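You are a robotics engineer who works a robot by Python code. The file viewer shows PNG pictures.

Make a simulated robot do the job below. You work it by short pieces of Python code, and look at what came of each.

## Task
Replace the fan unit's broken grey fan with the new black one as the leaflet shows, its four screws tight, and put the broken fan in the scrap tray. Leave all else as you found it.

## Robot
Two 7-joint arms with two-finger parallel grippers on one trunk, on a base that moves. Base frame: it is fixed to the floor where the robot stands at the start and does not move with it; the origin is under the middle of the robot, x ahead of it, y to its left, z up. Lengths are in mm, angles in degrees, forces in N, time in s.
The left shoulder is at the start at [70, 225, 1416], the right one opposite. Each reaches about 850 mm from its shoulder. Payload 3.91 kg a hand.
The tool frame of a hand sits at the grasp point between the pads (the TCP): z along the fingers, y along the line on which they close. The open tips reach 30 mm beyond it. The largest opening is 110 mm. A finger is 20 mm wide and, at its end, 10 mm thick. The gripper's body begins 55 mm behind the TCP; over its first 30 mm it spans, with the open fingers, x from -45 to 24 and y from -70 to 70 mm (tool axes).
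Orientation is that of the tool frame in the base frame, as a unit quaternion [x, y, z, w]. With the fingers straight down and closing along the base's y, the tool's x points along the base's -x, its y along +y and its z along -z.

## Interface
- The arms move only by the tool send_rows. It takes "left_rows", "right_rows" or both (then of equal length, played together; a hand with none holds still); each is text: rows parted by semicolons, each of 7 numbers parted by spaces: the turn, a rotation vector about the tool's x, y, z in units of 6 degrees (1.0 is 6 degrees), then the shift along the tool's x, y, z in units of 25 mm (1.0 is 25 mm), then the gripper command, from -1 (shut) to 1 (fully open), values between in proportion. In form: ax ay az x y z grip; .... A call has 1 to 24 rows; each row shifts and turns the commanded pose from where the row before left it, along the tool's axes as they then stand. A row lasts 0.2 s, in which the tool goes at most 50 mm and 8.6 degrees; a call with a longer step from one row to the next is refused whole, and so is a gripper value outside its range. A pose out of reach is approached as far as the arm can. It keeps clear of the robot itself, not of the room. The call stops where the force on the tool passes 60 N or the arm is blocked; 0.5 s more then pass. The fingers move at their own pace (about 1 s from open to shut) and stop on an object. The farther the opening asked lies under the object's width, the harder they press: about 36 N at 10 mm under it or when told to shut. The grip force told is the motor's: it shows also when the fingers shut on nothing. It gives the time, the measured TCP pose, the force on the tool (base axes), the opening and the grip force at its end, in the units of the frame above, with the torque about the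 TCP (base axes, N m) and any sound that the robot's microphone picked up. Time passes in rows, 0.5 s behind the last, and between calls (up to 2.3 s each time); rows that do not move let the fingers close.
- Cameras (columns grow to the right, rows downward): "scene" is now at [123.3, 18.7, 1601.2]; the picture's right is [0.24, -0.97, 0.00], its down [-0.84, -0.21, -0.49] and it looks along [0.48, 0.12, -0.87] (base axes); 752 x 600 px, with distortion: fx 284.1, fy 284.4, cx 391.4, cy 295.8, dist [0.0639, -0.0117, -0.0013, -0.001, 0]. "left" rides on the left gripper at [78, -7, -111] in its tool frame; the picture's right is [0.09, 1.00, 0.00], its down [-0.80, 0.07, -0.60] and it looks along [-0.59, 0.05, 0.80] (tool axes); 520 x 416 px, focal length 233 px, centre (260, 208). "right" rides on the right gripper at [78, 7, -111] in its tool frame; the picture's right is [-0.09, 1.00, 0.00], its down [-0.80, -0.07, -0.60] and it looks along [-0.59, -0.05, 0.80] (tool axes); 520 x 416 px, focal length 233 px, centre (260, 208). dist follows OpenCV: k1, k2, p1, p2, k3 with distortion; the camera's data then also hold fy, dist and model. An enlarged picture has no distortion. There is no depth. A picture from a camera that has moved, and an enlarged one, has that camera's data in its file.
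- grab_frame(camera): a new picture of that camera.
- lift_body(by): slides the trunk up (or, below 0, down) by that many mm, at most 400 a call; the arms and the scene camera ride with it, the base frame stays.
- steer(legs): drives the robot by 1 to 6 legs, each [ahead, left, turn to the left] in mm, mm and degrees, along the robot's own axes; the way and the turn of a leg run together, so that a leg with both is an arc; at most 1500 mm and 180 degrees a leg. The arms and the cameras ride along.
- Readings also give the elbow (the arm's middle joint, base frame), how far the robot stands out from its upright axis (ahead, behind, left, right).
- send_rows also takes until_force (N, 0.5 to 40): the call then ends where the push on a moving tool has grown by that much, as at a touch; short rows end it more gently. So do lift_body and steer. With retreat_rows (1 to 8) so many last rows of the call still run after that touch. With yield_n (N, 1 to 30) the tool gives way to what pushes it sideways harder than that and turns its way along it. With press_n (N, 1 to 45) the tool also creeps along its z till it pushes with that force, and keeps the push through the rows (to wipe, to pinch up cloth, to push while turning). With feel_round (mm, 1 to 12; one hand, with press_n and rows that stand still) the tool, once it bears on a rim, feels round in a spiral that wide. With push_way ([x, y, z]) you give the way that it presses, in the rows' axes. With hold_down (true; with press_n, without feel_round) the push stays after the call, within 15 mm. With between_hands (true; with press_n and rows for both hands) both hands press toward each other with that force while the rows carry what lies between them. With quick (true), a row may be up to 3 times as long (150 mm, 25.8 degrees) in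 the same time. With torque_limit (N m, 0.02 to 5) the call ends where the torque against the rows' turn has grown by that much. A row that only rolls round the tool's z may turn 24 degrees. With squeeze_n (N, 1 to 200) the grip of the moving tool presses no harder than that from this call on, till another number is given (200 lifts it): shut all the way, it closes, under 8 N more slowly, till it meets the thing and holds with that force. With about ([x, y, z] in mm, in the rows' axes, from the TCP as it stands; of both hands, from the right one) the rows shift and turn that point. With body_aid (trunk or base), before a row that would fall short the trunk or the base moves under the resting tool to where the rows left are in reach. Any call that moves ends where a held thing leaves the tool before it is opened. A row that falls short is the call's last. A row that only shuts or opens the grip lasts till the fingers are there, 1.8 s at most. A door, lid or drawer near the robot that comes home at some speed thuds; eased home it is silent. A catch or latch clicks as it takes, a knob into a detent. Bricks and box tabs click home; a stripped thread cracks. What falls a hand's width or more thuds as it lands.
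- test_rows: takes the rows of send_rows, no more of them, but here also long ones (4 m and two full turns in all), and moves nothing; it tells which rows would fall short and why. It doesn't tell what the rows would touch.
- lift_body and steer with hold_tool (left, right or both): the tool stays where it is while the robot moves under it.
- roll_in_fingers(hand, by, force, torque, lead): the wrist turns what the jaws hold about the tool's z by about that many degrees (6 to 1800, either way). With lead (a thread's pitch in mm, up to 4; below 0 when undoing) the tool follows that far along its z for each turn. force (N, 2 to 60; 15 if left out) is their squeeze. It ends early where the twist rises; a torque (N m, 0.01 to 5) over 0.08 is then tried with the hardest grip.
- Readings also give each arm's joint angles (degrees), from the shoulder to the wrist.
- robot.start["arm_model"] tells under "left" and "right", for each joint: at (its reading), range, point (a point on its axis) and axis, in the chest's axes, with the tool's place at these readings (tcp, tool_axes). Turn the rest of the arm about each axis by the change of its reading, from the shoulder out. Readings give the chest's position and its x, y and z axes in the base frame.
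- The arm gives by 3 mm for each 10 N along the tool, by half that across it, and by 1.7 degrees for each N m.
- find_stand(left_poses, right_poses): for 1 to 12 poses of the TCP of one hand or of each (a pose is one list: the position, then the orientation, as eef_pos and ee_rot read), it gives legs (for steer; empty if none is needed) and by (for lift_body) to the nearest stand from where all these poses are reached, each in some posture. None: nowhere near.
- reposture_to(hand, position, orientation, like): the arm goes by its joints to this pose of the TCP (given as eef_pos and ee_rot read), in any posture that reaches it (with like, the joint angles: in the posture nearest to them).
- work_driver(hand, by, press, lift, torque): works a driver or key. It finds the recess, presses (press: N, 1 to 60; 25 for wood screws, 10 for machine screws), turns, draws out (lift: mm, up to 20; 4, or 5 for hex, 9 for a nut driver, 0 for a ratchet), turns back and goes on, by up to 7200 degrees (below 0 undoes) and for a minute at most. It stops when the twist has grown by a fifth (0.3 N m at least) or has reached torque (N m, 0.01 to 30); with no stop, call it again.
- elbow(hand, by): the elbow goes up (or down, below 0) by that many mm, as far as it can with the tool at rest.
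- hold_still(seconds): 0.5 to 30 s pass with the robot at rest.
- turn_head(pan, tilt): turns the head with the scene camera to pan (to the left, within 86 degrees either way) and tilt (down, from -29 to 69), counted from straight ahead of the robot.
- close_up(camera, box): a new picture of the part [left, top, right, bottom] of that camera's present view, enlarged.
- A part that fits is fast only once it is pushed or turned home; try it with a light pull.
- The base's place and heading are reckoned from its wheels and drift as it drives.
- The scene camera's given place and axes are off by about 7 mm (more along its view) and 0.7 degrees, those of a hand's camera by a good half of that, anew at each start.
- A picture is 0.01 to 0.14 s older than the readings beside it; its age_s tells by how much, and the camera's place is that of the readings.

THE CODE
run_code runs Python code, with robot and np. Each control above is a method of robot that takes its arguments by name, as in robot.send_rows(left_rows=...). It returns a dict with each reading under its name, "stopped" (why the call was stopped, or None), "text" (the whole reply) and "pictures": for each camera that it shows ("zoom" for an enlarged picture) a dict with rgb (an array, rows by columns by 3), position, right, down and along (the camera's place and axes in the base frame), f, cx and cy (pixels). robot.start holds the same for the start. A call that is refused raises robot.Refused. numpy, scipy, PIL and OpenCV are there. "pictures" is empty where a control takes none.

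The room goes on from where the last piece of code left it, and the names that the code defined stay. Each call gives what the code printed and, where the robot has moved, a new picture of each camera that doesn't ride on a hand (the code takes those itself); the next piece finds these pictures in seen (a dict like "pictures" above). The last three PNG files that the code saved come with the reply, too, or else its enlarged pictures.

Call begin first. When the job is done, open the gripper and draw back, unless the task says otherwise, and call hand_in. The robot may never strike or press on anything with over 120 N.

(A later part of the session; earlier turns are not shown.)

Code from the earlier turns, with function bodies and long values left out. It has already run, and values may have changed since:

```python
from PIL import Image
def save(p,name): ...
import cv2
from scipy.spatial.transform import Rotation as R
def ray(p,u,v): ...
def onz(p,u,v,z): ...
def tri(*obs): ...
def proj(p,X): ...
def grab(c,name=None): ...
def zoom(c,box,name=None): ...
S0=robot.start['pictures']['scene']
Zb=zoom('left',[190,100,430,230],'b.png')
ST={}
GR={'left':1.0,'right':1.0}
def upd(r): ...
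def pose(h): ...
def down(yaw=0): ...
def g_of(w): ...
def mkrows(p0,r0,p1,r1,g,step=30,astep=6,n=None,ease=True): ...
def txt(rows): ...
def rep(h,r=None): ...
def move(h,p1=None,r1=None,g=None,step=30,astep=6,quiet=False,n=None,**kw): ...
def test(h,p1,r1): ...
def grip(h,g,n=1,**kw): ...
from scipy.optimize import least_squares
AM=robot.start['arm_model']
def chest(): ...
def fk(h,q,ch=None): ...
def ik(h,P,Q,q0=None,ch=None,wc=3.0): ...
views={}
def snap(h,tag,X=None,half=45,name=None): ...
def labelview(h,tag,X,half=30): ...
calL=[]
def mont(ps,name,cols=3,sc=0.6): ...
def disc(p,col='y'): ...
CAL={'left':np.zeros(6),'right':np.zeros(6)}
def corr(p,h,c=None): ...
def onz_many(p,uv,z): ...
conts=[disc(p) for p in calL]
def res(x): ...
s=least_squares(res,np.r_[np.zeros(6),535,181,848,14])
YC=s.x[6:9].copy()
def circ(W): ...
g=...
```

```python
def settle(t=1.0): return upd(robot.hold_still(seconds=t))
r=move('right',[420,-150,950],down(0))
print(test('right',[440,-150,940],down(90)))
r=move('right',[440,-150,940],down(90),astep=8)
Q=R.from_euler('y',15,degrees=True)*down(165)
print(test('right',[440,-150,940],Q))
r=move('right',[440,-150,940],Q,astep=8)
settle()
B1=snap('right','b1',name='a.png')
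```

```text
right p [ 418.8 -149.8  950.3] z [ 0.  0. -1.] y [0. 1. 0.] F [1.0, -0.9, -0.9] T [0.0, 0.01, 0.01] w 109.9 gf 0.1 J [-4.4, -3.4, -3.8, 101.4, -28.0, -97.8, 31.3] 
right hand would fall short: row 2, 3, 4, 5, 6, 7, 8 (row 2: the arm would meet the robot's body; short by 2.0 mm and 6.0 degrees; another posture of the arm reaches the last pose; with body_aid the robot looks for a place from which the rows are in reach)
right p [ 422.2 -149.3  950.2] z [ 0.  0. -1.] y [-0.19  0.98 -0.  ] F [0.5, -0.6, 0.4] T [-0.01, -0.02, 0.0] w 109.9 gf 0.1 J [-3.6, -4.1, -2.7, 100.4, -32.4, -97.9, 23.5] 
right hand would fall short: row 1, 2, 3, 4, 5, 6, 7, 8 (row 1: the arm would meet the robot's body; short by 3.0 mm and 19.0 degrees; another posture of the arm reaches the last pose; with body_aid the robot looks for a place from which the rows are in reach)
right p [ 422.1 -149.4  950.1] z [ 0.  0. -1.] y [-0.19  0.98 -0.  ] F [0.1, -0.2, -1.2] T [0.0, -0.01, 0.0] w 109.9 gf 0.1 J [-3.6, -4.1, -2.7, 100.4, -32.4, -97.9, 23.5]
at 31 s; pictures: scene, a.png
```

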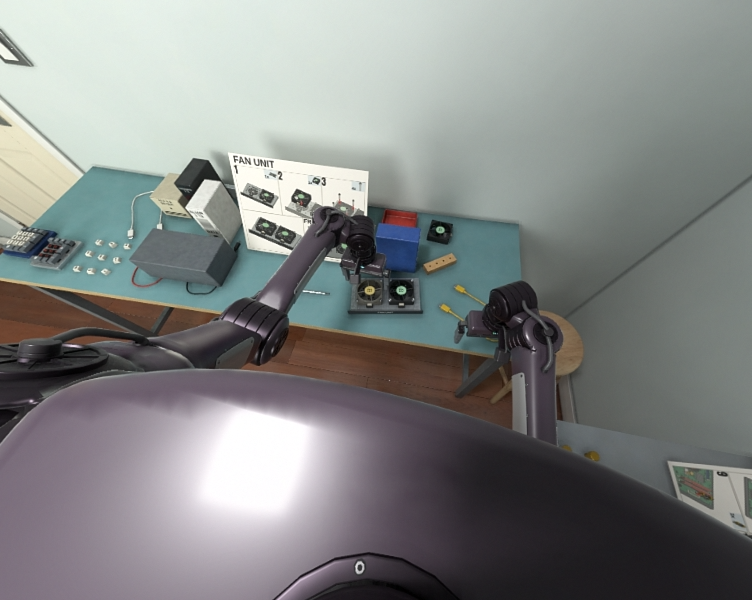

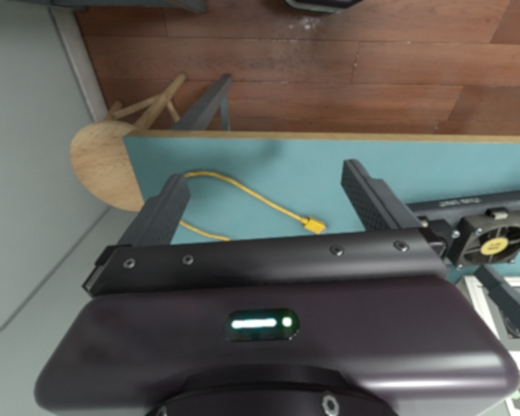

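```python
def short(r): return [l for l in r['text'].split('\n') if 'out of reach' in l or 'short by' in l]
def move(h,p1=None,r1=None,g=None,step=30,astep=7,quiet=False,n=None,check=True,**kw):
    p0,r0=pose(h)
    if p1 is None:p1=p0
    if r1 is None:r1=r0
    if g is not None: GR[h]=g
    rows=mkrows(p0,r0,p1,r1,GR[h],step,astep,n)
    if check:
        t=robot.test_rows(**{h+'_rows':txt(rows if len(rows)<=24 else mkrows(p0,r0,p1,r1,GR[h],n=24))})['text']
        if 'every row is in reach' not in t: raise RuntimeError('not moved: '+t)
    r=None
    for i in range(0,len(rows),24):
        r=upd(robot.send_rows(**{h+'_rows':txt(rows[i:i+24])},**kw))
        if short(r): print('SHORT',short(r)); break
        if r['stopped']: break
    if not quiet or r['stopped']: rep(h,r)
    return r
def tilt(ty=0,tx=0): return R.from_euler('xy',[tx,ty],degrees=True)
move('right',[470,-150,930],tilt(-15)*down(10))
move('right',[470,-150,930],tilt(-15)*down(90))
move('right',[470,-150,930],tilt(0)*down(160))
move('right',[440,-150,920],tilt(15)*down(160))
settle()
B1=snap('right','b1',name='a.png')
```

```text
right p [ 469.6 -148.7  930.6] z [ 0.26  0.01 -0.96] y [-0.18  0.98 -0.04] F [-0.2, -0.6, 0.9] T [0.01, 0.01, -0.02] w 109.9 gf 0.0 J [-1.2, 10.1, -14.4, 97.3, -26.1, -77.2, 31.8] 
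right p [ 471.3 -150.4  928.5] z [ 0.26 -0.   -0.97] y [-0.97  0.   -0.26] F [0.2, 1.0, 0.4] T [0.02, 0.01, 0.0] w 109.9 gf 0.0 J [11.2, 22.3, -25.6, 92.3, -58.6, -68.8, -4.4] 
right p [ 469.9 -149.4  929.6] z [-0.   -0.01 -1.  ] y [-0.34 -0.94  0.01] F [-0.4, 0.0, -0.4] T [-0.02, 0.01, 0.05] w 109.9 gf 0.1 J [39.6, 27.0, -53.7, 75.9, -84.1, -44.1, -38.1] 
right p [ 437.1 -150.8  919.3] z [-0.26  0.01 -0.97] y [-0.33 -0.94  0.08] F [0.1, 0.3, 0.6] T [0.02, 0.0, 0.01] w 109.9 gf 0.1 J [55.9, 26.1, -80.5, 67.6, -83.6, -16.1, -31.3]
at 41 s; pictures: scene, a.png
```

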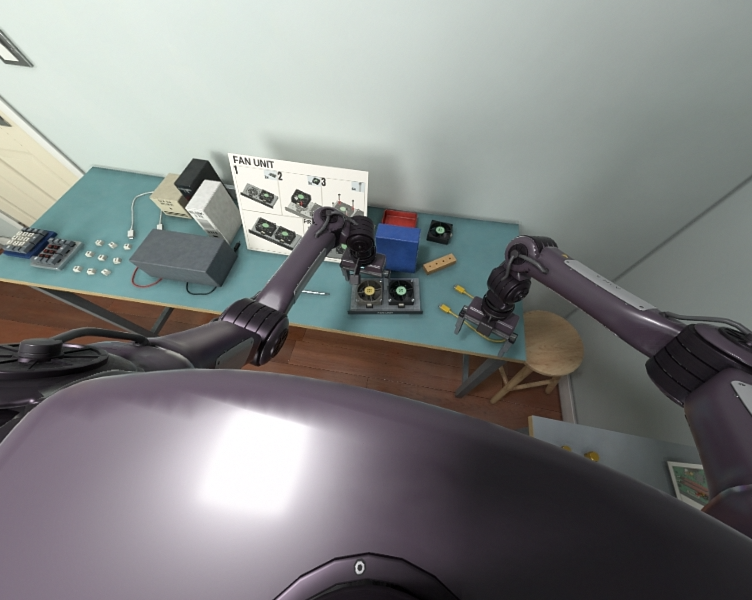

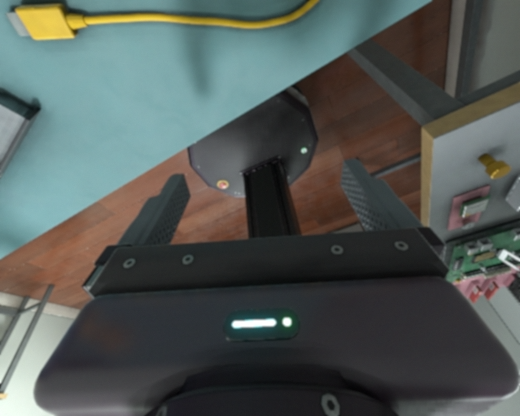

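```python
Z=zoom('right',[170,70,350,250],'a.png')
for z in (100,200,300):
    print(z,[onz(B1,u,v,z) for u,v in((246,170),(280,160),(188,152),(316,135),(250,198),(290,88))])
print(ST['stands out'],ST['right_elbow'])
Z2=zoom('scene',[0,250,540,420],'b.png')
```

```text
100 [array([-188.94,  112.29,  100.  ]), array([-213.57,  -63.78,  100.  ]), array([ 35.6 , 295.65, 100.  ]), array([-159.22, -260.71,  100.  ]), array([-387.72,  186.33,  100.  ]), array([  93.55, -218.1 ,  100.  ])]
200 [array([-109.13,   79.58,  200.  ]), array([-131.06,  -77.11,  200.  ]), array([ 90.68, 242.76, 200.  ]), array([ -82.69, -252.36,  200.  ]), array([-286.04,  145.47,  200.  ]), array([ 142.25, -214.44,  200.  ])]
300 [array([-29.33,  46.87, 300.  ]), array([-48.54, -90.43, 300.  ]), array([145.76, 189.86, 300.  ]), array([  -6.16, -244.  ,  300.  ]), array([-184.35,  104.61,  300.  ]), array([ 190.95, -210.77,  300.  ])]
[586.0, 265.0, 336.0, 413.0] [303.9, -341.9, 1263.0]
at 41 s; pictures: a.png, b.png
```

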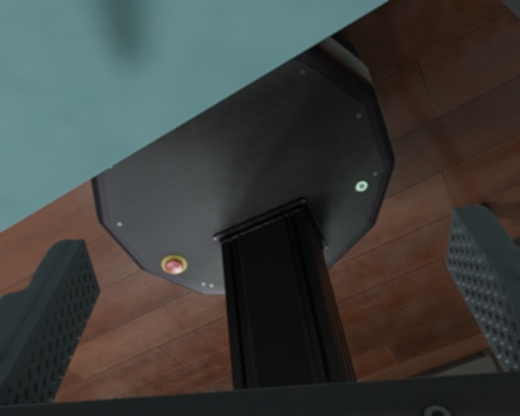

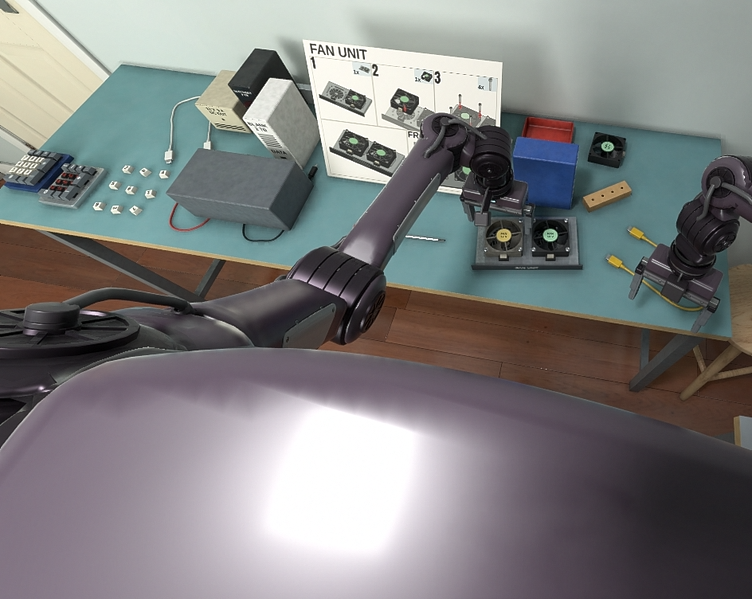

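```python
move('right',[450,-150,930],tilt(0)*down(160))
move('right',[450,-150,930],tilt(-15)*down(80))
move('right',[420,-150,940],tilt(-20)*down(0))
GC=YC+np.array([24,-97,0])
calL=[];calLg=[]
for i,(P,yaw,tx,ty) in enumerate([([545,150,930],0,0,0),([520,190,905],45,0,0),([520,150,915],100,0,0),([520,180,930],150,0,0),([500,160,930],90,0,-20),([520,210,950],20,-20,-5),([500,110,930],-40,15,-10),([480,140,905],0,0,-30),([540,150,895],0,0,0)]):
    Q=tilt(ty,tx)*down(yaw)
    try: r=move('left',P,Q,astep=8,quiet=True)
    except RuntimeError as e: print(i,e); continue
    settle(1.5)
    calL.append(labelview('left','c%d'%(i+1),YC+[-6,-5,11],45)); calLg.append(labelview('left','g%d'%(i+1),GC+[-6,-5,11],45))
mont(calL+calLg,'m.png',cols=5,sc=0.4)
```

```text
right p [ 451.  -150.3  931.1] z [-0.   -0.01 -1.  ] y [-0.35 -0.94  0.01] F [-0.7, -0.4, -0.6] T [0.03, -0.02, 0.0] w 109.9 gf 0.3 J [59.9, 33.9, -88.7, 84.4, -71.4, -23.3, -23.1] 
right p [ 451.5 -150.7  930.3] z [ 0.26  0.01 -0.97] y [-0.95  0.18 -0.25] F [1.0, -0.1, 0.8] T [0.0, -0.01, 0.04] w 109.9 gf 0.1 J [44.0, 41.3, -75.2, 96.2, -59.2, -44.4, 45.9] 
right p [ 419.1 -150.   939. ] z [ 0.34 -0.   -0.94] y [-0.01  1.   -0.  ] F [0.8, 0.1, 0.0] T [0.02, 0.01, 0.0] w 109.9 gf 0.0 J [24.1, 43.6, -57.3, 106.2, -53.4, -57.8, 112.7]
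at 78 s; pictures: scene, m.png
```

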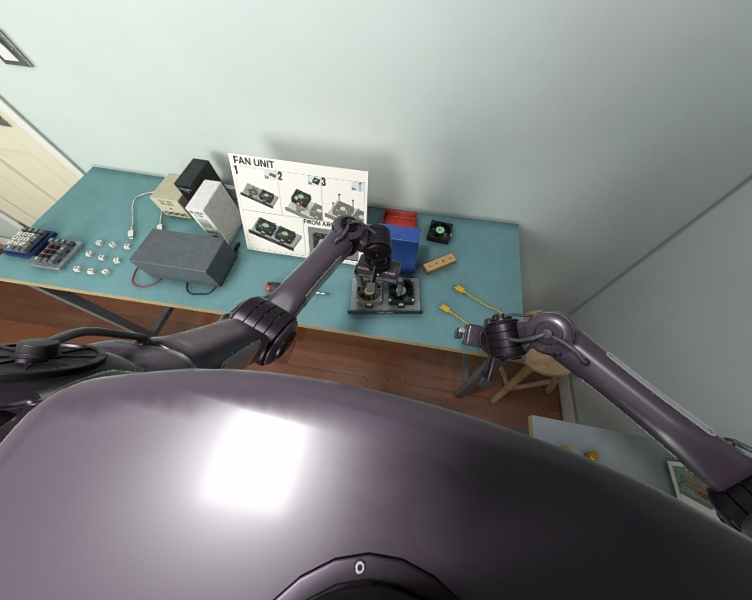

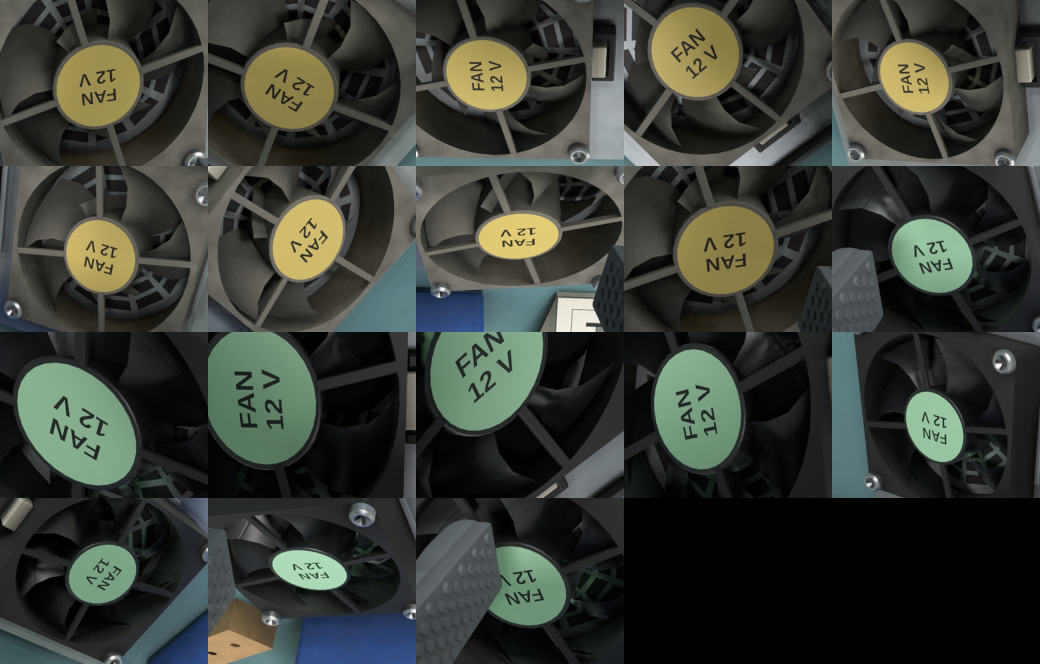

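```python
obs=[(p,disc(p,'y'),0) for p in calL]+[(calLg[i],disc(calLg[i],'g'),1) for i in (0,1,4,5,6,7)]
def fitcal(h,obs,x0,free_f=False,nt=2):
    def cam(p,x):
        q=corr(p,h,x[:6])
        if free_f: q['f']=p['f']*(1+x[6]/100)
        return q
    def res(x):
        out=[]
        for p,c,k in obs:
            W=onz_many(cam(p,x),c,x[7])
            out.append(np.hypot(W[:,0]-x[9+2*k],W[:,1]-x[10+2*k])-x[8])
        return np.r_[np.concatenate(out),x[:3]/5*1.0,x[3:6]/0.5*1.0,x[6]*0.3]
    s=least_squares(res,x0);print(s.x,'rms',np.sqrt(np.mean(s.fun**2)))
    for p,c,k in obs:
        cc,rr=circ(onz_many(cam(p,s.x),c,s.x[7]));print('  ',k,cc-s.x[9+2*k:11+2*k],round(rr,2))
    return s.x
x0=np.r_[np.zeros(7),840,15,YC[:2],GC[:2]]
xa=fitcal('left',obs,x0);xb=fitcal('left',obs,x0,True)
```

```text
[ -6.21   4.37   9.06  -0.43   0.3    0.13  -0.   838.59  15.2  542.47 186.12 567.06  89.88] rms 0.26494294540397617
   0 [ 0.06 -0.18] 15.27
   0 [0.17 0.05] 15.22
   0 [-0.31 -0.24] 15.17
   0 [-0.01 -0.54] 15.19
   0 [-0.02  0.29] 15.15
   0 [0.28 0.03] 15.18
   0 [-0.33  0.09] 15.2
   0 [0.21 0.12] 15.31
   0 [-0.11  0.39] 15.26
   1 [ 0.22 -0.38] 15.17
   1 [ 0.02 -0.17] 15.13
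   1 [0.17 0.04] 15.16
   1 [0.18 0.23] 15.15
   1 [-0.39  0.18] 15.21
   1 [-0.16  0.06] 15.24
[ -6.74   4.35   9.84  -0.46   0.26   0.15  -0.7  838.67  15.22 542.5  186.16 567.03  89.79] rms 0.26010867739630233
   0 [ 0.04 -0.16] 15.29
   0 [ 0.2  -0.01] 15.24
   0 [-0.25 -0.22] 15.2
   0 [-0.01 -0.56] 15.2
   0 [-0.03  0.27] 15.18
   0 [0.22 0.03] 15.21
   0 [-0.32  0.14] 15.23
   0 [0.18 0.16] 15.34
   0 [-0.08  0.38] 15.28
   1 [ 0.22 -0.41] 15.19
   1 [ 0.03 -0.05] 15.11
   1 [0.15 0.13] 15.15
   1 [0.16 0.13] 15.19
   1 [-0.34  0.14] 15.26
   1 [-0.19  0.01] 15.26
at 78 s; pictures: none, as the robot has not moved
```

```python
CAL['left']=xa[:6].copy();YC=np.r_[xa[9:11],xa[7]];GC=np.r_[xa[11:13],xa[7]]
def cgrab(h,name=None):
    p=grab(h); p['tcp']=pose(h); p=corr(p,h)
    if name: save(p,name)
    return p
def look(h,X,half=45,name=None,full=None):
    p=cgrab(h) if full is None else full
    u,v=proj(p,X); hw=half;hh=half*0.8
    u=np.clip(u,hw,520-hw);v=np.clip(v,hh,416-hh)
    z=zoom(h,[u-hw,v-hh,u+hw,v+hh]); z['tcp']=pose(h); z=corr(z,h)
    if name: save(z,name)
    return z
def over(p,pts,name=None,sc=1.0,lines=(),col=(255,0,255),rad=5):
    im=cv2.resize(p['rgb'],None,fx=sc,fy=sc,interpolation=cv2.INTER_CUBIC).copy()
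    f=lambda X:tuple(int(round(c*16)) for c in (proj(p,X)*sc-0.5))
    for X in pts: cv2.circle(im,f(X),rad*16,col,1,cv2.LINE_AA,4)
    for A,B in lines: cv2.line(im,f(A),f(B),col,1,cv2.LINE_AA,4)
    if name: Image.fromarray(im).save(name)
    return im
def T(h,v):
    P,Q=pose(h); return P+Q.apply(v)
move('left',[520,250,930],down(0),quiet=True)
move('left',[510,400,900],down(0));settle(1.5)
D1=cgrab('left')
over(D1,[T('left',[x,y,30]) for x in(-10,10) for y in(-55,55)],'a.png',sc=2,rad=3)
D1z=look('left',[495,410,815],125,'b.png')
move('left',[490,420,910],down(100));settle(1.5)
D2=cgrab('left')
D2z=look('left',[495,410,815],140,'c.png')
```

```text
left p [509.2 403.6 902.1] z [-0.01  0.   -1.  ] y [0. 1. 0.] F [-0.1, -0.2, -0.2] T [-0.01, 0.02, -0.01] w 110.0 gf 0.1 J [23.6, 23.3, 10.0, 54.0, -66.6, -71.9, 46.1] 
left p [488.3 417.3 908.8] z [ 0. -0. -1.] y [-0.98 -0.18 -0.  ] F [0.4, -0.4, 0.6] T [-0.03, 0.02, 0.0] w 110.0 gf 0.1 J [14.5, 9.0, 27.5, 70.9, -28.7, -87.4, 99.9]
at 88 s; pictures: scene, a.png, b.png, c.png
```

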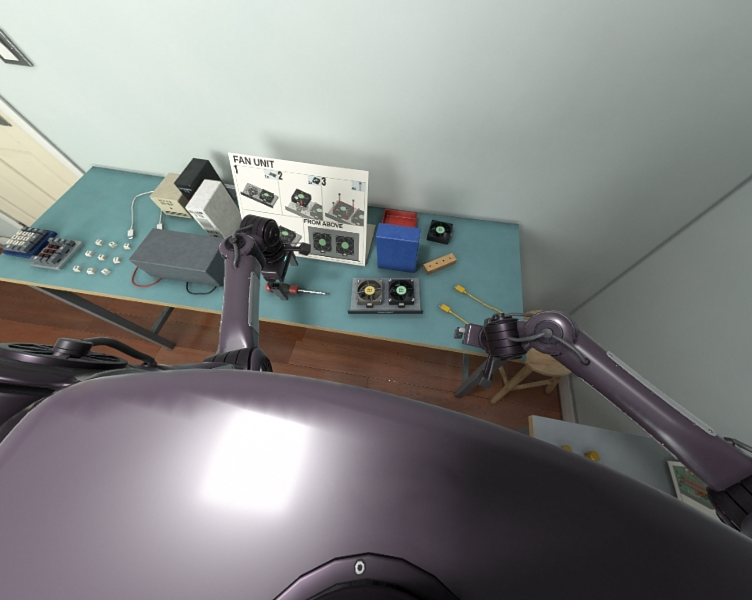

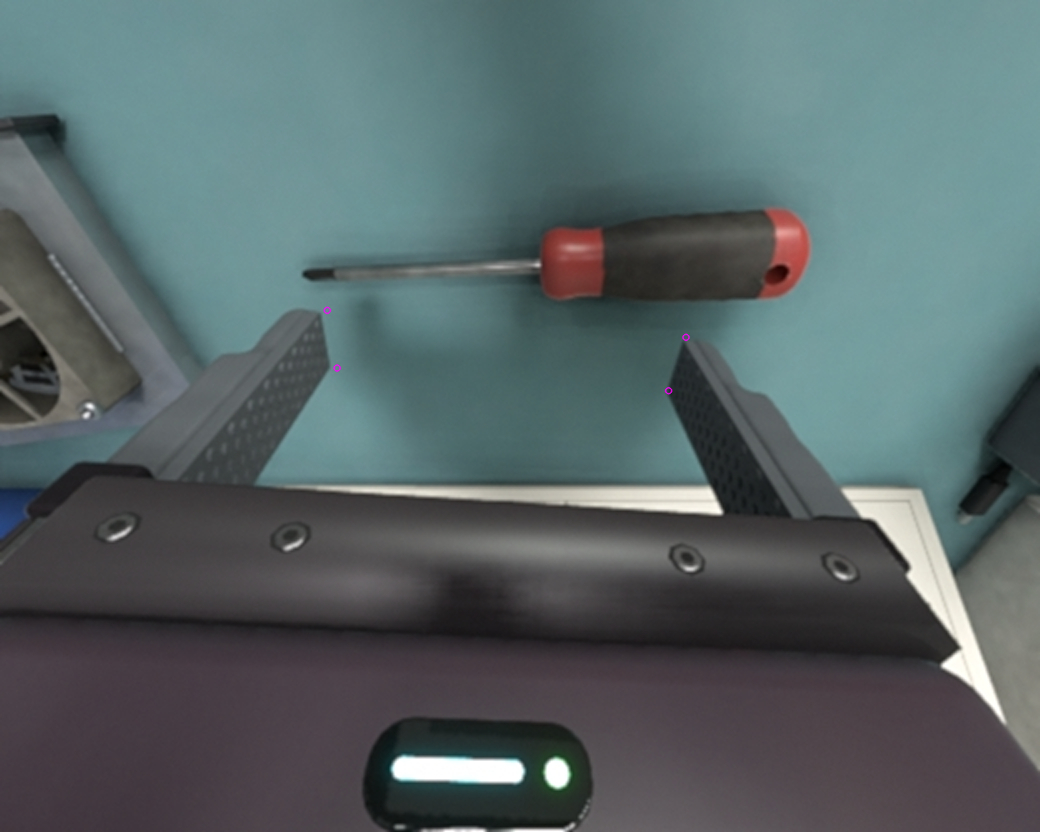

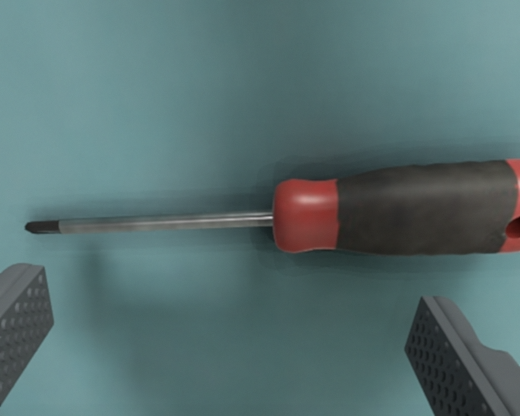

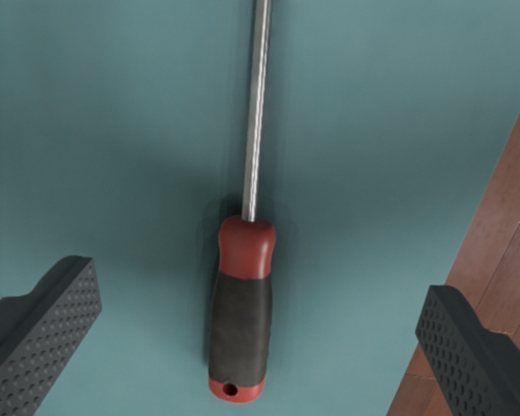

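```python
print('root',tri((D1z,273,218),(D2z,248,221)))
print('hole',tri((D1,778/2,274/2),(D2z,230,389)))
L0c=dict(Zb);L0c['tcp']=(np.array(robot.start['left_eef_pos']),R.from_quat(robot.start['left_ee_rot']));L0c=corr(L0c,'left')
u1=corr(views['u1'],'left')
print('tip',tri((D1z,25,227),(L0c,48,208),(u1,376,126)))
for z in (815,818,821):
    print(z,'tip',onz(D1z,25,227,z),'root',onz(D1z,273,218,z),'end',onz(D1,810/2,250/2,z),'collar end',onz(D1z,338,215,z))
    print('  dia',np.linalg.norm(onz(D2z,209,350,z)-onz(D2z,269,352,z)),'collar',np.linalg.norm(onz(D2z,219,235,z)-onz(D2z,276,237,z)),'neck',np.linalg.norm(onz(D2z,219,268,z)-onz(D2z,272,270,z)),'shaft',np.linalg.norm(onz(D2z,247,150,z)-onz(D2z,260,150,z)))
    print('  axis',onz(D2z,263,2,z),onz(D2z,248,221,z),onz(D2z,237,385,z))
look('left',[490,460,820],50,'a.png');
Z=zoom('scene',[110,150,270,300],'b.png')
```

```text
root (array([498.61, 415.97, 816.54]), array([0.7, 0.7]))
hole (array([489.23, 503.42, 832.17]), array([0.08, 0.08]))
tip (array([513.69, 314.86, 806.17]), array([0.4 , 0.47, 0.1 ]))
815 tip [509.88 318.7  815.  ] root [498.63 415.54 815.  ] end [483.86 522.48 815.  ] collar end [495.46 440.67 815.  ]
  dia 33.30130370850927 collar 26.54626737651165 neck 25.87858346166637 shaft 5.407201592110559
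  axis [510.43 339.8  815.  ] [498.99 417.11 815.  ] [484.46 514.32 815.  ]
818 tip [508.74 320.   818.  ] root [497.67 415.3  818.  ] end [483.13 520.55 818.  ] collar end [494.54 440.04 818.  ]
  dia 32.79138618444836 collar 26.139784583760456 neck 25.482324404649113 shaft 5.324405228578359
  axis [510.33 339.93 818.  ] [499.06 416.06 818.  ] [484.76 511.78 818.  ]
821 tip [507.59 321.3  821.  ] root [496.7  415.06 821.  ] end [482.4  518.61 821.  ] collar end [493.63 439.4  821.  ]
  dia 32.28146866038733 collar 25.733301791009193 neck 25.086065347631866 shaft 5.24160886504609
  axis [510.23 340.07 821.  ] [499.13 415.01 821.  ] [485.05 509.25 821.  ]
at 88 s; pictures: a.png, b.png
```

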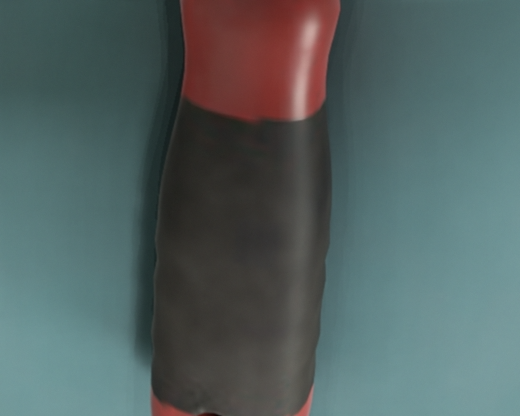

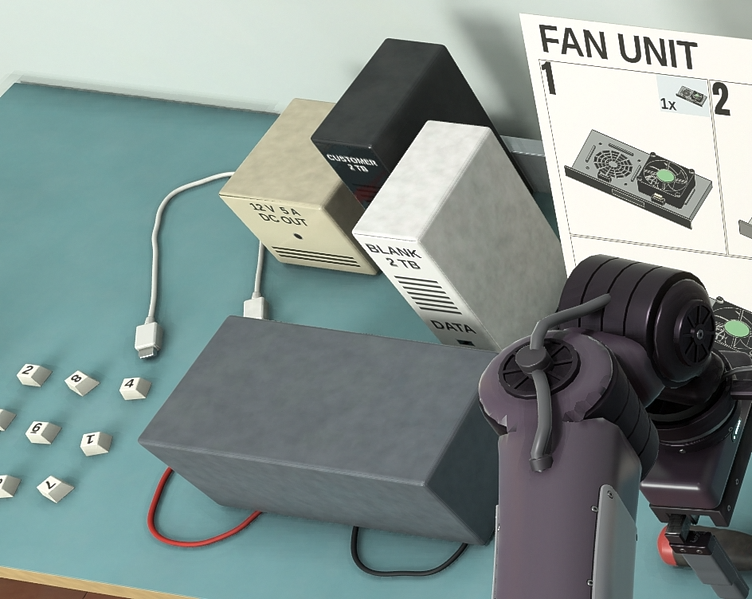

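```python
b=onz(Z,487,545,804);print('grey box corner',b,[ (z,onz(Z,422,487,z)) for z in (880,900,920)])
print('white',[ (z,onz(Z,415,238,z)) for z in (950,1000,1050)], 'leaf top',[(z,onz(Z,520,14,z)) for z in (1050,1100,1150)],onz(S0,247,251,804))
DRV0=dict(tip=np.array([513.7,314.9,805.]),root=np.array([498.8,416,815.]))
def chat(x,y,dz=0,hd=0):
    Rz=R.from_euler('z',hd,degrees=True).as_matrix()
    return (np.array([x+2.4,y+0.5,1415.7+dz]),Rz@np.array(robot.start['chest axes']).T)
def iks(h,P,Q,ch,n=6,seed=0):
    rng=np.random.default_rng(seed);rg=np.array(AM[h]['range']);out=[]
    for i in range(n):
        q0=np.array([15,15,-20,80,0,-70,0.])+rng.uniform(-1,1,7)*[20,20,30,20,60,20,120]
        q,e=ik(h,np.array(P,float),Q,q0=q0,ch=ch); 
        out.append((e+np.sum(((q-rg.mean(1))/((rg[:,1]-rg[:,0])/2))**6),e,q))
    out.sort(key=lambda t:t[0]);return out[0][2],out[0][1]
for bx,by in((100,280),(130,330),(150,400)):
    ch=chat(bx,by)
    q,e=iks('right',[497,429,836],down(98.5),ch);print(bx,by,'pick',q.round(0),round(e,1))
    for roll in (0,30,45):
        Rr=R.from_euler('x',roll,degrees=True)
        Qr=Rr*down(90); Ql=Rr*R.from_euler('x',-90,degrees=True)*down(0)
        C=np.array([bx+380,by-20,1000.]); d=Ql.apply([0,0,1])
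        qr,er=iks('right',C-20*Qr.apply([0,0,1]),Qr,ch,4);ql,el=iks('left',C-58*d,Ql,ch,4)
        print('   roll',roll,qr.round(0),round(er,1),ql.round(0),round(el,1))
```

```text
grey box corner [462.15 663.24 804.  ] [(880, array([463.72, 674.96, 880.  ])), (900, array([454.29, 656.72, 900.  ])), (920, array([444.87, 638.47, 920.  ]))]
white [(950, array([635.89, 742.79, 950.  ])), (1000, array([ 596.56,  687.05, 1000.  ])), (1050, array([ 557.23,  631.32, 1050.  ]))] leaf top [(1050, array([ 783.08,  682.36, 1050.  ])), (1100, array([ 723.23,  621.99, 1100.  ])), (1150, array([ 663.39,  561.63, 1150.  ]))] [612.98 656.65 804.  ]
100 280 pick [ 28. -19. -51.  37. -27. -66. -21.] 0.1
   roll 0 [   5.    4.  -41.  107.   18. -109.  -67.] 0.0 [ 19.  41. -55.  80. -41.  48. 100.] 0.0
   roll 30 [ 60.  44. -88. 109. -52. -10.  54.] 0.0 [ 25.  49. -54. 104. -45.  11. 118.] 0.0
   roll 45 [ 43.  50. -75. 107. -44.  -0.  39.] 0.0 [ 39.  48. -64. 110. -51.  -4. 131.] 0.0
130 330 pick [ 23.  -7. -55.  55. -44. -68.  -3.] 0.0
   roll 0 [   5.    4.  -41.  107.   18. -109.  -67.] 0.0 [ 19.  41. -55.  80. -41.  48. 100.] 0.0
   roll 30 [ 60.  44. -88. 109. -52. -10.  54.] 0.0 [ 25.  49. -54. 104. -45.  11. 118.] 0.0
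   roll 45 [ 43.  50. -75. 107. -44.  -0.  39.] 0.0 [ 39.  48. -64. 110. -51.  -4. 131.] 0.0
150 400 pick [ 13.   4. -48.  72. -45. -73.  -8.] 0.0
   roll 0 [   5.    4.  -41.  107.   18. -109.  -67.] 0.0 [ 19.  41. -55.  80. -41.  48. 100.] 0.0
   roll 30 [ 60.  44. -88. 109. -52. -10.  54.] 0.0 [ 25.  49. -54. 104. -45.  11. 118.] 0.0
   roll 45 [ 43.  50. -75. 107. -44.  -0.  39.] 0.0 [ 39.  48. -64. 110. -51.  -4. 131.] 0.0
at 88 s; pictures: none, as the robot has not moved
```

```python
Ql30=tilt(0,-60)*down(0)
move('left',[470,380,960],tilt(-15)*down(60))
move('left',[430,330,1020],tilt(-20,-25)*down(10))
move('left',[370,260,1080],Ql30)
print(ST['left_elbow'])
move('right',[380,-200,980],tilt(-20)*down(30))
print(ST['right_elbow'],ST['stands out'])
```

```text
left p [469.8 380.6 958.2] z [ 0.26 -0.   -0.97] y [-0.84  0.5  -0.22] F [0.8, -1.2, 1.2] T [-0.02, -0.02, -0.01] w 110.0 gf 0.1 J [5.0, 1.6, 34.6, 92.6, -54.9, -81.4, 80.8] 
left p [ 430.6  331.6 1022.2] z [ 0.31 -0.42 -0.85] y [-0.02  0.89 -0.45] F [0.2, 0.3, 1.0] T [0.0, 0.02, -0.01] w 110.0 gf 0.1 J [-10.2, 57.3, 4.2, 102.8, -68.0, -8.5, 95.8] 
left p [ 369.3  259.3 1079.6] z [ 0.   -0.86 -0.5 ] y [-0.    0.5  -0.86] F [-0.1, 1.0, 0.1] T [-0.06, -0.03, 0.01] w 110.0 gf 0.1 J [-3.9, 68.8, -10.9, 100.3, -68.8, 35.5, 100.6] 
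[83.5, 501.9, 1302.7]
right p [ 380.5 -200.6  980.4] z [ 0.34  0.   -0.94] y [-0.47  0.87 -0.17] F [-0.7, 0.2, -0.5] T [0.03, 0.01, 0.01] w 109.9 gf 0.1 J [26.1, 58.7, -58.9, 119.9, -58.3, -51.5, 93.3] 
[153.4, -471.3, 1269.6] [430.0, 265.0, 575.0, 548.0]
at 98 s; pictures: scene
```

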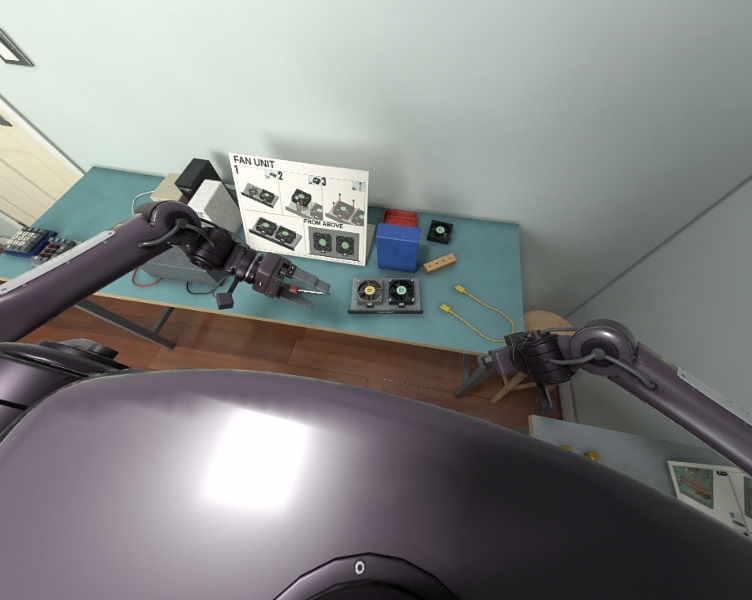

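```python
S1=seen['scene']
f1=onz(S1,173,345,0);f2=onz(S1,458,395,0);print('feet',f1,f2)
assert np.hypot(f1[0]-130,f1[1]-330)>400
zoom('scene',[225,145,380,275],'leaf.png')
r=upd(robot.steer(legs=[[0,330,0],[130,0,0]]));print(r['text'])
```

```text
feet [ 386.61 1370.38    0.  ] [ 496.29 -257.24    0.  ]
time_s: 101.7
left_eef_pos: [506.3, 583.8, 1080.5]
left_ee_rot: [0.002, 0.866, -0.501, -0.003]
left_wrist_force: [-0.2, -0.1, -0.8]
left_ft_torque: [-0.02, 0.0, 0.02]
left_gripper_width: 110.0
left_finger_force: 0.1
left_joint angles: [-3.6, 68.7, -11.1, 100.0, -69.2, 35.7, 100.5]
left_elbow: [220.9, 826.1, 1301.9]
right_eef_pos: [513.5, 120.0, 981.5]
right_ee_rot: [-0.251, 0.952, -0.045, 0.167]
right_wrist_force: [0.3, 0.9, -0.2]
right_ft_torque: [0.03, -0.01, 0.01]
right_gripper_width: 109.9
right_finger_force: 0.1
right_joint angles: [26.1, 58.8, -58.8, 120.1, -58.4, -51.5, 93.5]
right_elbow: [284.0, -151.3, 1270.7]
trunk travel left (down, up): [-910.0, 30.0]
robot x, y, heading: [132.2, 324.7, -0.5]
stands out: [431.0, 265.0, 575.0, 548.0]
chest position: [137.6, 325.3, 1415.8]
chest axes: [[1.0, -0.0082, -0.0036], [0.0082, 1.0, -0.0007], [0.0036, 0.0006, 1.0]]
head pan, tilt: [14.0, 60.3]
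at 102 s; pictures: scene, leaf.png
```

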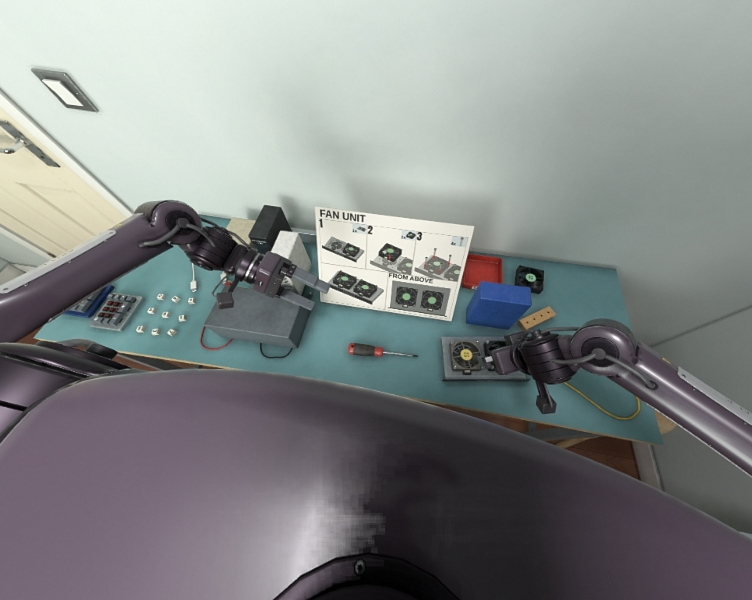

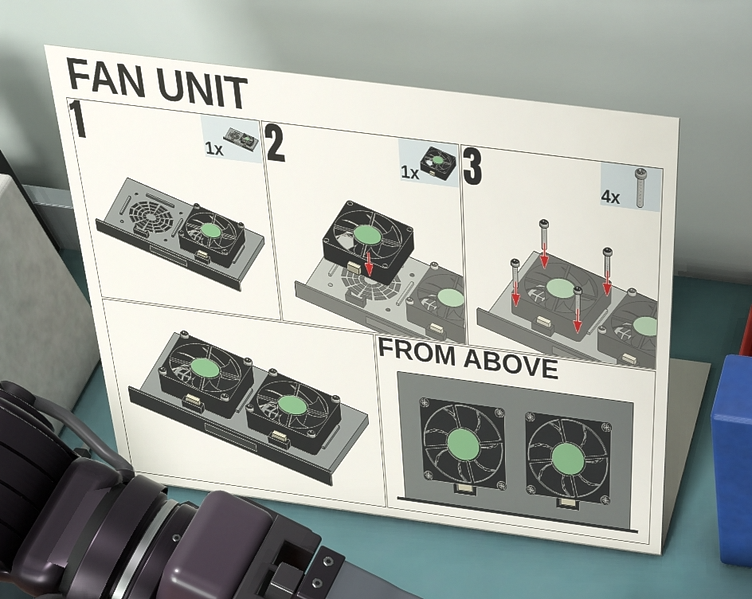

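```python
def labelobs(h,X,col,k,half=50):
    p=grab(h); p['tcp']=pose(h); u,v=proj(corr(p,h),X); hw=half;hh=half*0.8
    u=np.clip(u,hw,520-hw);v=np.clip(v,hh,416-hh)
    z=zoom(h,[u-hw,v-hh,u+hw,v+hh]); z['tcp']=pose(h)
    try: return (z,disc(z,col),k)
    except Exception as e: return (z,None,k)
obsR=[]
for i,(P,yaw,tx,ty) in enumerate([([545,140,930],10,0,0),([520,150,905],55,0,0),([520,130,915],100,0,0),([520,130,930],150,0,0),([500,130,930],90,0,-20),([520,80,940],20,20,-5),([500,170,930],-30,-15,-10),([480,140,905],10,0,-30),([545,140,900],14,0,0)]):
    Q=tilt(ty,tx)*down(yaw)
    try: r=move('right',P,Q,astep=8,quiet=True)
    except RuntimeError as e: print(i,e); continue
    settle(1.5)
    obsR+=[labelobs('right',YC,'y',0),labelobs('right',GC,'g',1)]
print([o[1] is not None for o in obsR]);rep('right')
mont([o[0] for o in obsR],'m.png',cols=6,sc=0.33)
```

```text
[True, True, True, True, True, True, True, True, True, True, True, True, True, True, True, True, True, True]
right p [545.1 142.9 901. ] z [ 0.  0. -1.] y [-0.25  0.97 -0.  ] F [0.0, 0.2, -0.2] T [-0.02, -0.02, -0.03] w 109.9 gf 0.0 J [47.2, 40.6, -79.2, 88.6, -68.7, -30.7, 114.2]
at 133 s; pictures: scene, m.png
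```

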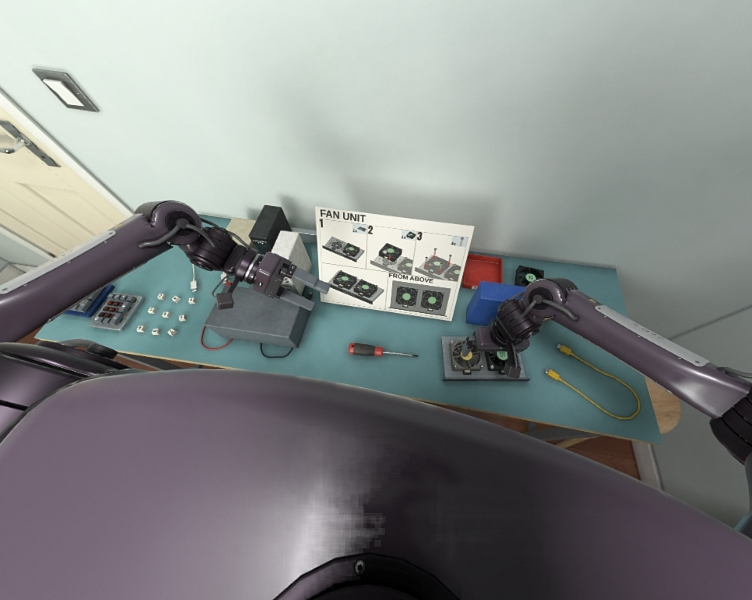

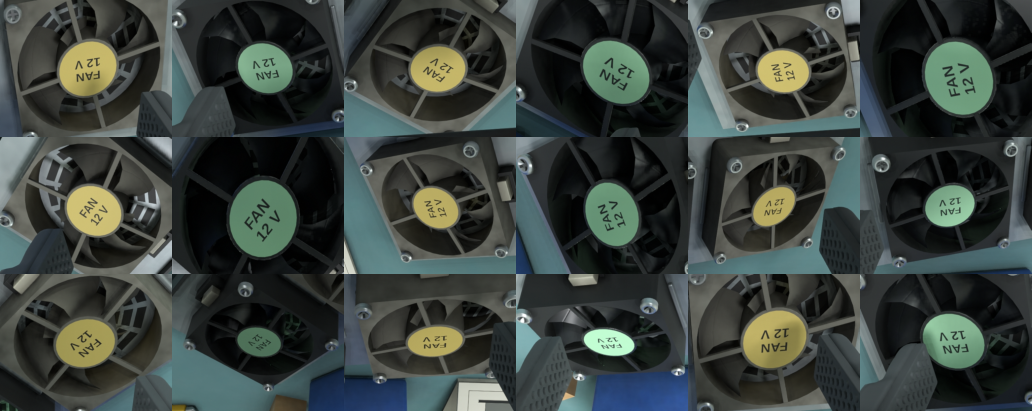

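```python
obsR2=obsR[:-1]
xr=fitcal('right',obsR2,np.r_[np.zeros(7),840,15,YC[:2],GC[:2]])
CAL['right']=xr[:6].copy()
YC0,GC0=YC.copy(),GC.copy()
YC=np.r_[xr[9:11],xr[7]];GC=np.r_[xr[11:13],xr[7]]
print(YC-YC0,GC-GC0)
p=cgrab('right')
over(p,[T('right',[x,y,30]) for x in(-10,10) for y in(-55,55)],'a.png',sc=2,rad=3);
```

```text
[  3.57  -2.96  -7.8   -0.4    0.65  -0.01  -0.   837.34  15.36 540.69 187.24 565.8   90.02] rms 0.47946785988063145
   0 [-0.3  -0.24] 15.3
   1 [-0.49 -0.29] 15.34
   0 [0.13 0.93] 15.32
   1 [0.16 0.49] 15.38
   0 [-0.41  0.39] 15.3
   1 [-0.25  0.53] 15.41
   0 [ 0.5  -0.42] 15.33
   1 [ 0.29 -0.58] 15.45
   0 [ 0.28 -0.27] 15.22
   1 [0.36 0.08] 15.35
   0 [ 0.24 -0.06] 15.41
   1 [ 0.44 -0.55] 15.43
   0 [ 0.11 -0.44] 15.37
   1 [-0.2  -0.54] 15.41
   0 [-0.22  1.1 ] 15.28
   1 [-0.3   0.93] 15.36
   0 [-0.47 -0.87] 15.27
[-1.79  1.11 -1.25] [-1.26  0.13 -1.25]
at 133 s; pictures: a.png
```

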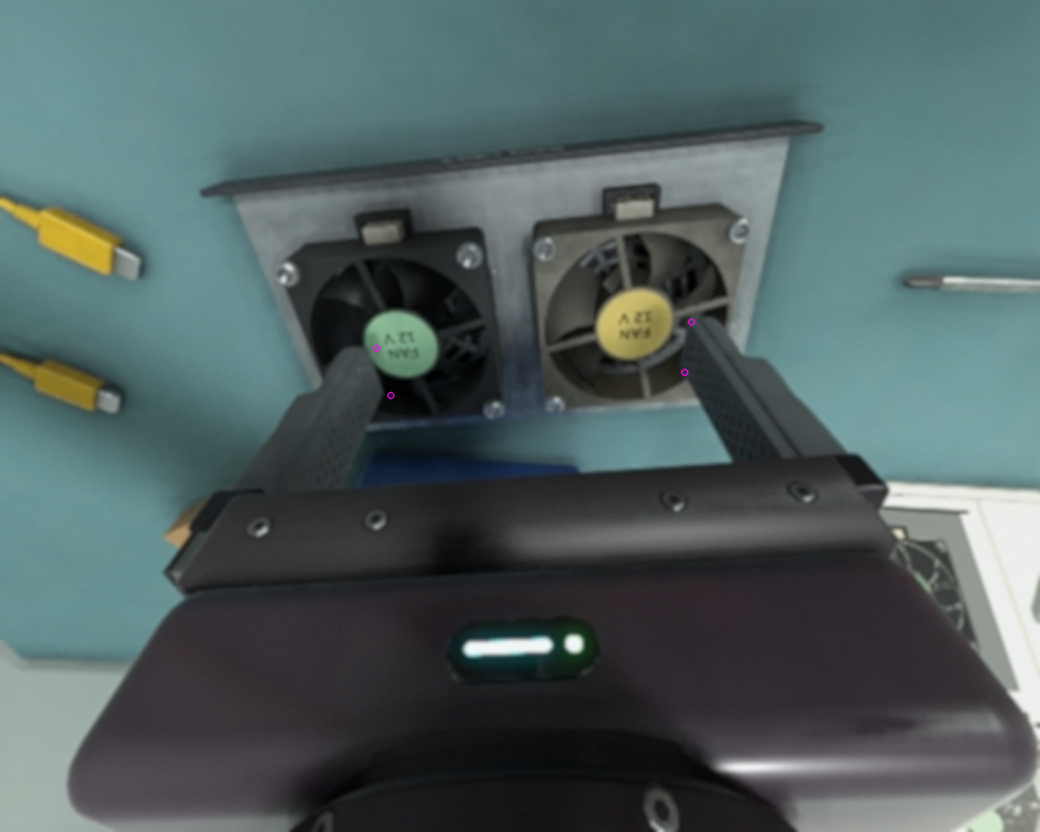

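```python
move('left',[500,640,1120],Ql30)
move('right',[520,250,930],down(60),quiet=True)
print(test('right',[497,429,900],down(98.5)))
move('right',[497,429,900],down(98.5),g=g_of(55));settle(1.5)
p=cgrab('right')
dv=(DRV0['tip']-DRV0['root']);dv/=np.linalg.norm(dv)
over(p,[DRV0['tip'],DRV0['root'],DRV0['root']-105*dv],'a.png',sc=2,lines=[(DRV0['tip'],DRV0['root']-105*dv)]);DR1=p
```

```text
left p [ 501.5  639.3 1120.8] z [-0.01 -0.86 -0.5 ] y [ 0.    0.5  -0.86] F [-0.6, 0.1, -0.4] T [0.0, -0.01, -0.01] w 110.0 gf 0.0 J [-11.9, 77.6, -0.8, 97.7, -72.3, 45.9, 97.4] 
every row is in reach
right p [496.5 427.5 900.8] z [ 0. -0. -1.] y [-0.99 -0.14 -0.  ] F [0.5, -0.3, 0.5] T [0.0, -0.02, 0.01] w 54.7 gf 0.1 J [56.6, -7.0, -98.1, 63.4, -70.6, -28.0, 59.2]
at 139 s; pictures: scene, a.png
```

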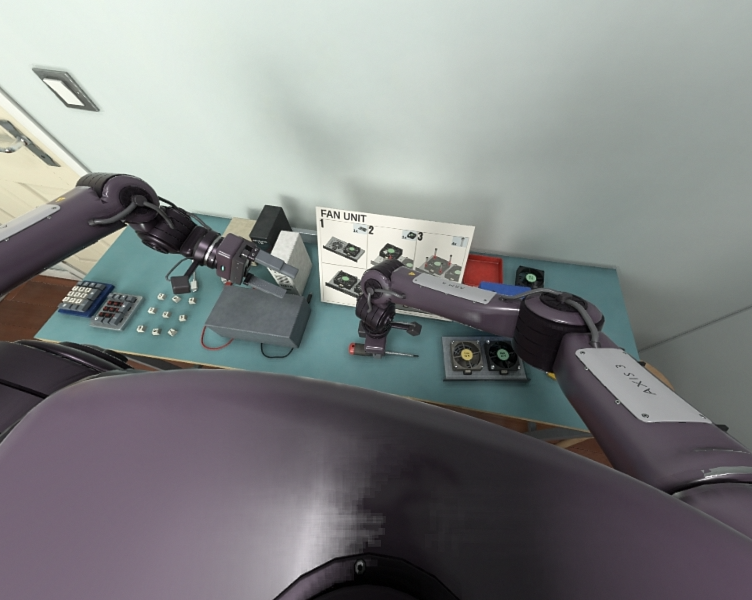

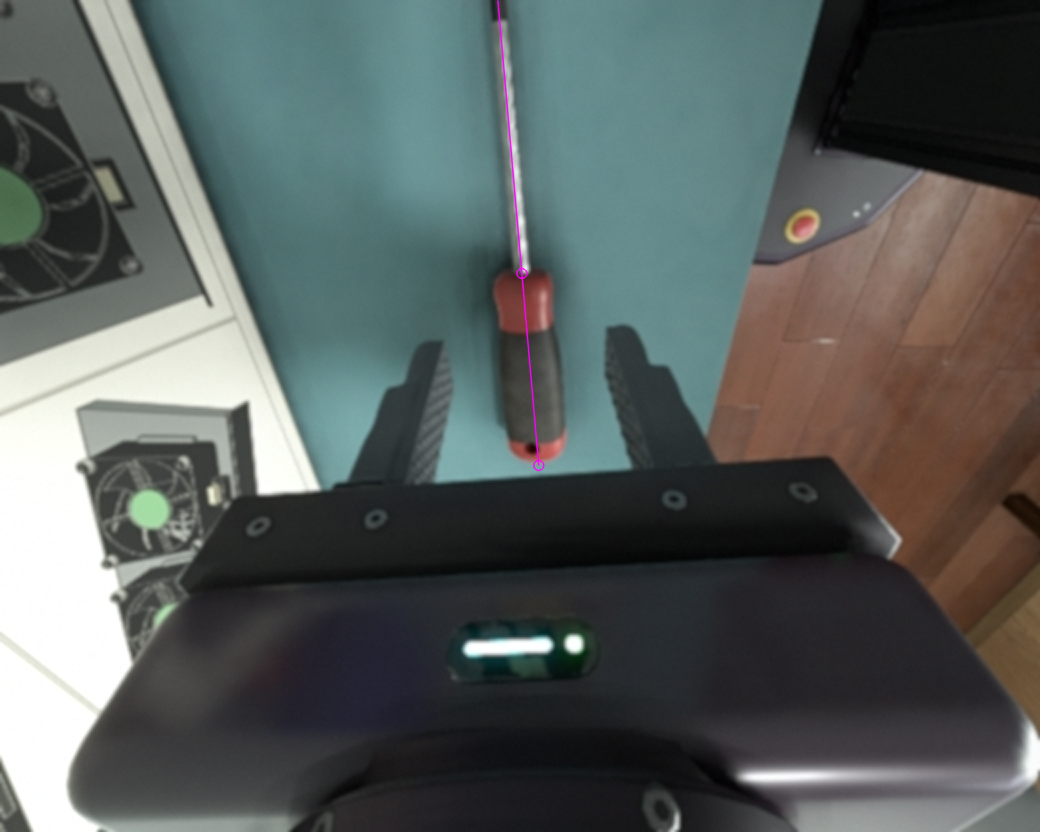

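```python
def goto(h,P,Q=None,tol=0.5,it=3,t=0.7,**kw):
    P=np.array(P,float)
    for i in range(it):
        r=move(h,P,Q,quiet=True,**kw)
        if r['stopped']: return r
        settle(t)
        p,q=pose(h)
        if np.linalg.norm(p-P)<tol*1.7 and (Q is None or np.degrees((q.inv()*Q).magnitude())<0.5): break
    rep(h); return r
goto('right',[497,429,848],down(98.5),step=15)
r=move('right',[497,429,828],down(98.5),step=2,until_force=4);print(r['text'])
```

```text
right p [496.4 429.2 848.9] z [ 0.    0.01 -1.  ] y [-0.99 -0.15 -0.01] F [0.5, -0.8, 1.4] T [0.0, 0.03, 0.01] w 54.7 gf 0.1 J [52.2, -10.0, -102.1, 53.0, -61.9, -26.5, 51.1] 
right p [497.3 428.5 831.8] z [-0.01 -0.   -1.  ] y [-0.99 -0.14  0.01] F [1.5, 0.9, 0.2] T [0.03, -0.01, -0.01] w 54.7 gf 0.1 J [50.5, -11.9, -103.1, 47.5, -59.5, -25.1, 48.0] STOP stopped in row 11 (right hand): the force on the tool changed by as much as was asked; the commanded pose now lies on the row's line, as far along as the tool got
time_s: 146.6
left_eef_pos: [501.4, 639.8, 1120.6]
left_ee_rot: [0.001, 0.866, -0.5, 0.001]
left_wrist_force: [-0.4, 0.0, -0.8]
left_ft_torque: [-0.04, -0.04, 0.0]
left_gripper_width: 110.0
left_finger_force: 0.0
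left_joint angles: [-13.9, 77.2, 1.4, 98.4, -71.8, 45.4, 97.9]
left_elbow: [210.2, 842.9, 1347.0]
right_eef_pos: [497.3, 428.5, 831.8]
right_ee_rot: [0.757, -0.654, -0.002, 0.002]
right_wrist_force: [1.5, 0.9, 0.2]
right_ft_torque: [0.03, -0.01, -0.01]
right_gripper_width: 54.7
right_finger_force: 0.1
right_joint angles: [50.5, -11.9, -103.1, 47.5, -59.5, -25.1, 48.0]
right_elbow: [423.1, 179.7, 1228.6]
right joints allow a turn about the tool's z of: [150.0, -80.0]
trunk travel left (down, up): [-911.0, 29.0]
robot x, y, heading: [132.1, 324.6, -0.5]
stands out: [455.0, 265.0, 584.0, 286.0]
chest position: [136.4, 328.0, 1416.5]
chest axes: [[1.0, -0.0081, -0.0033], [0.0081, 1.0, -0.0028], [0.0034, 0.0027, 1.0]]
head pan, tilt: [14.0, 60.3]
stopped in row 11 (right hand): the force on the tool changed by as much as was asked; the commanded pose now lies on the row's line, as far along as the tool got
at 147 s; pictures: scene
```

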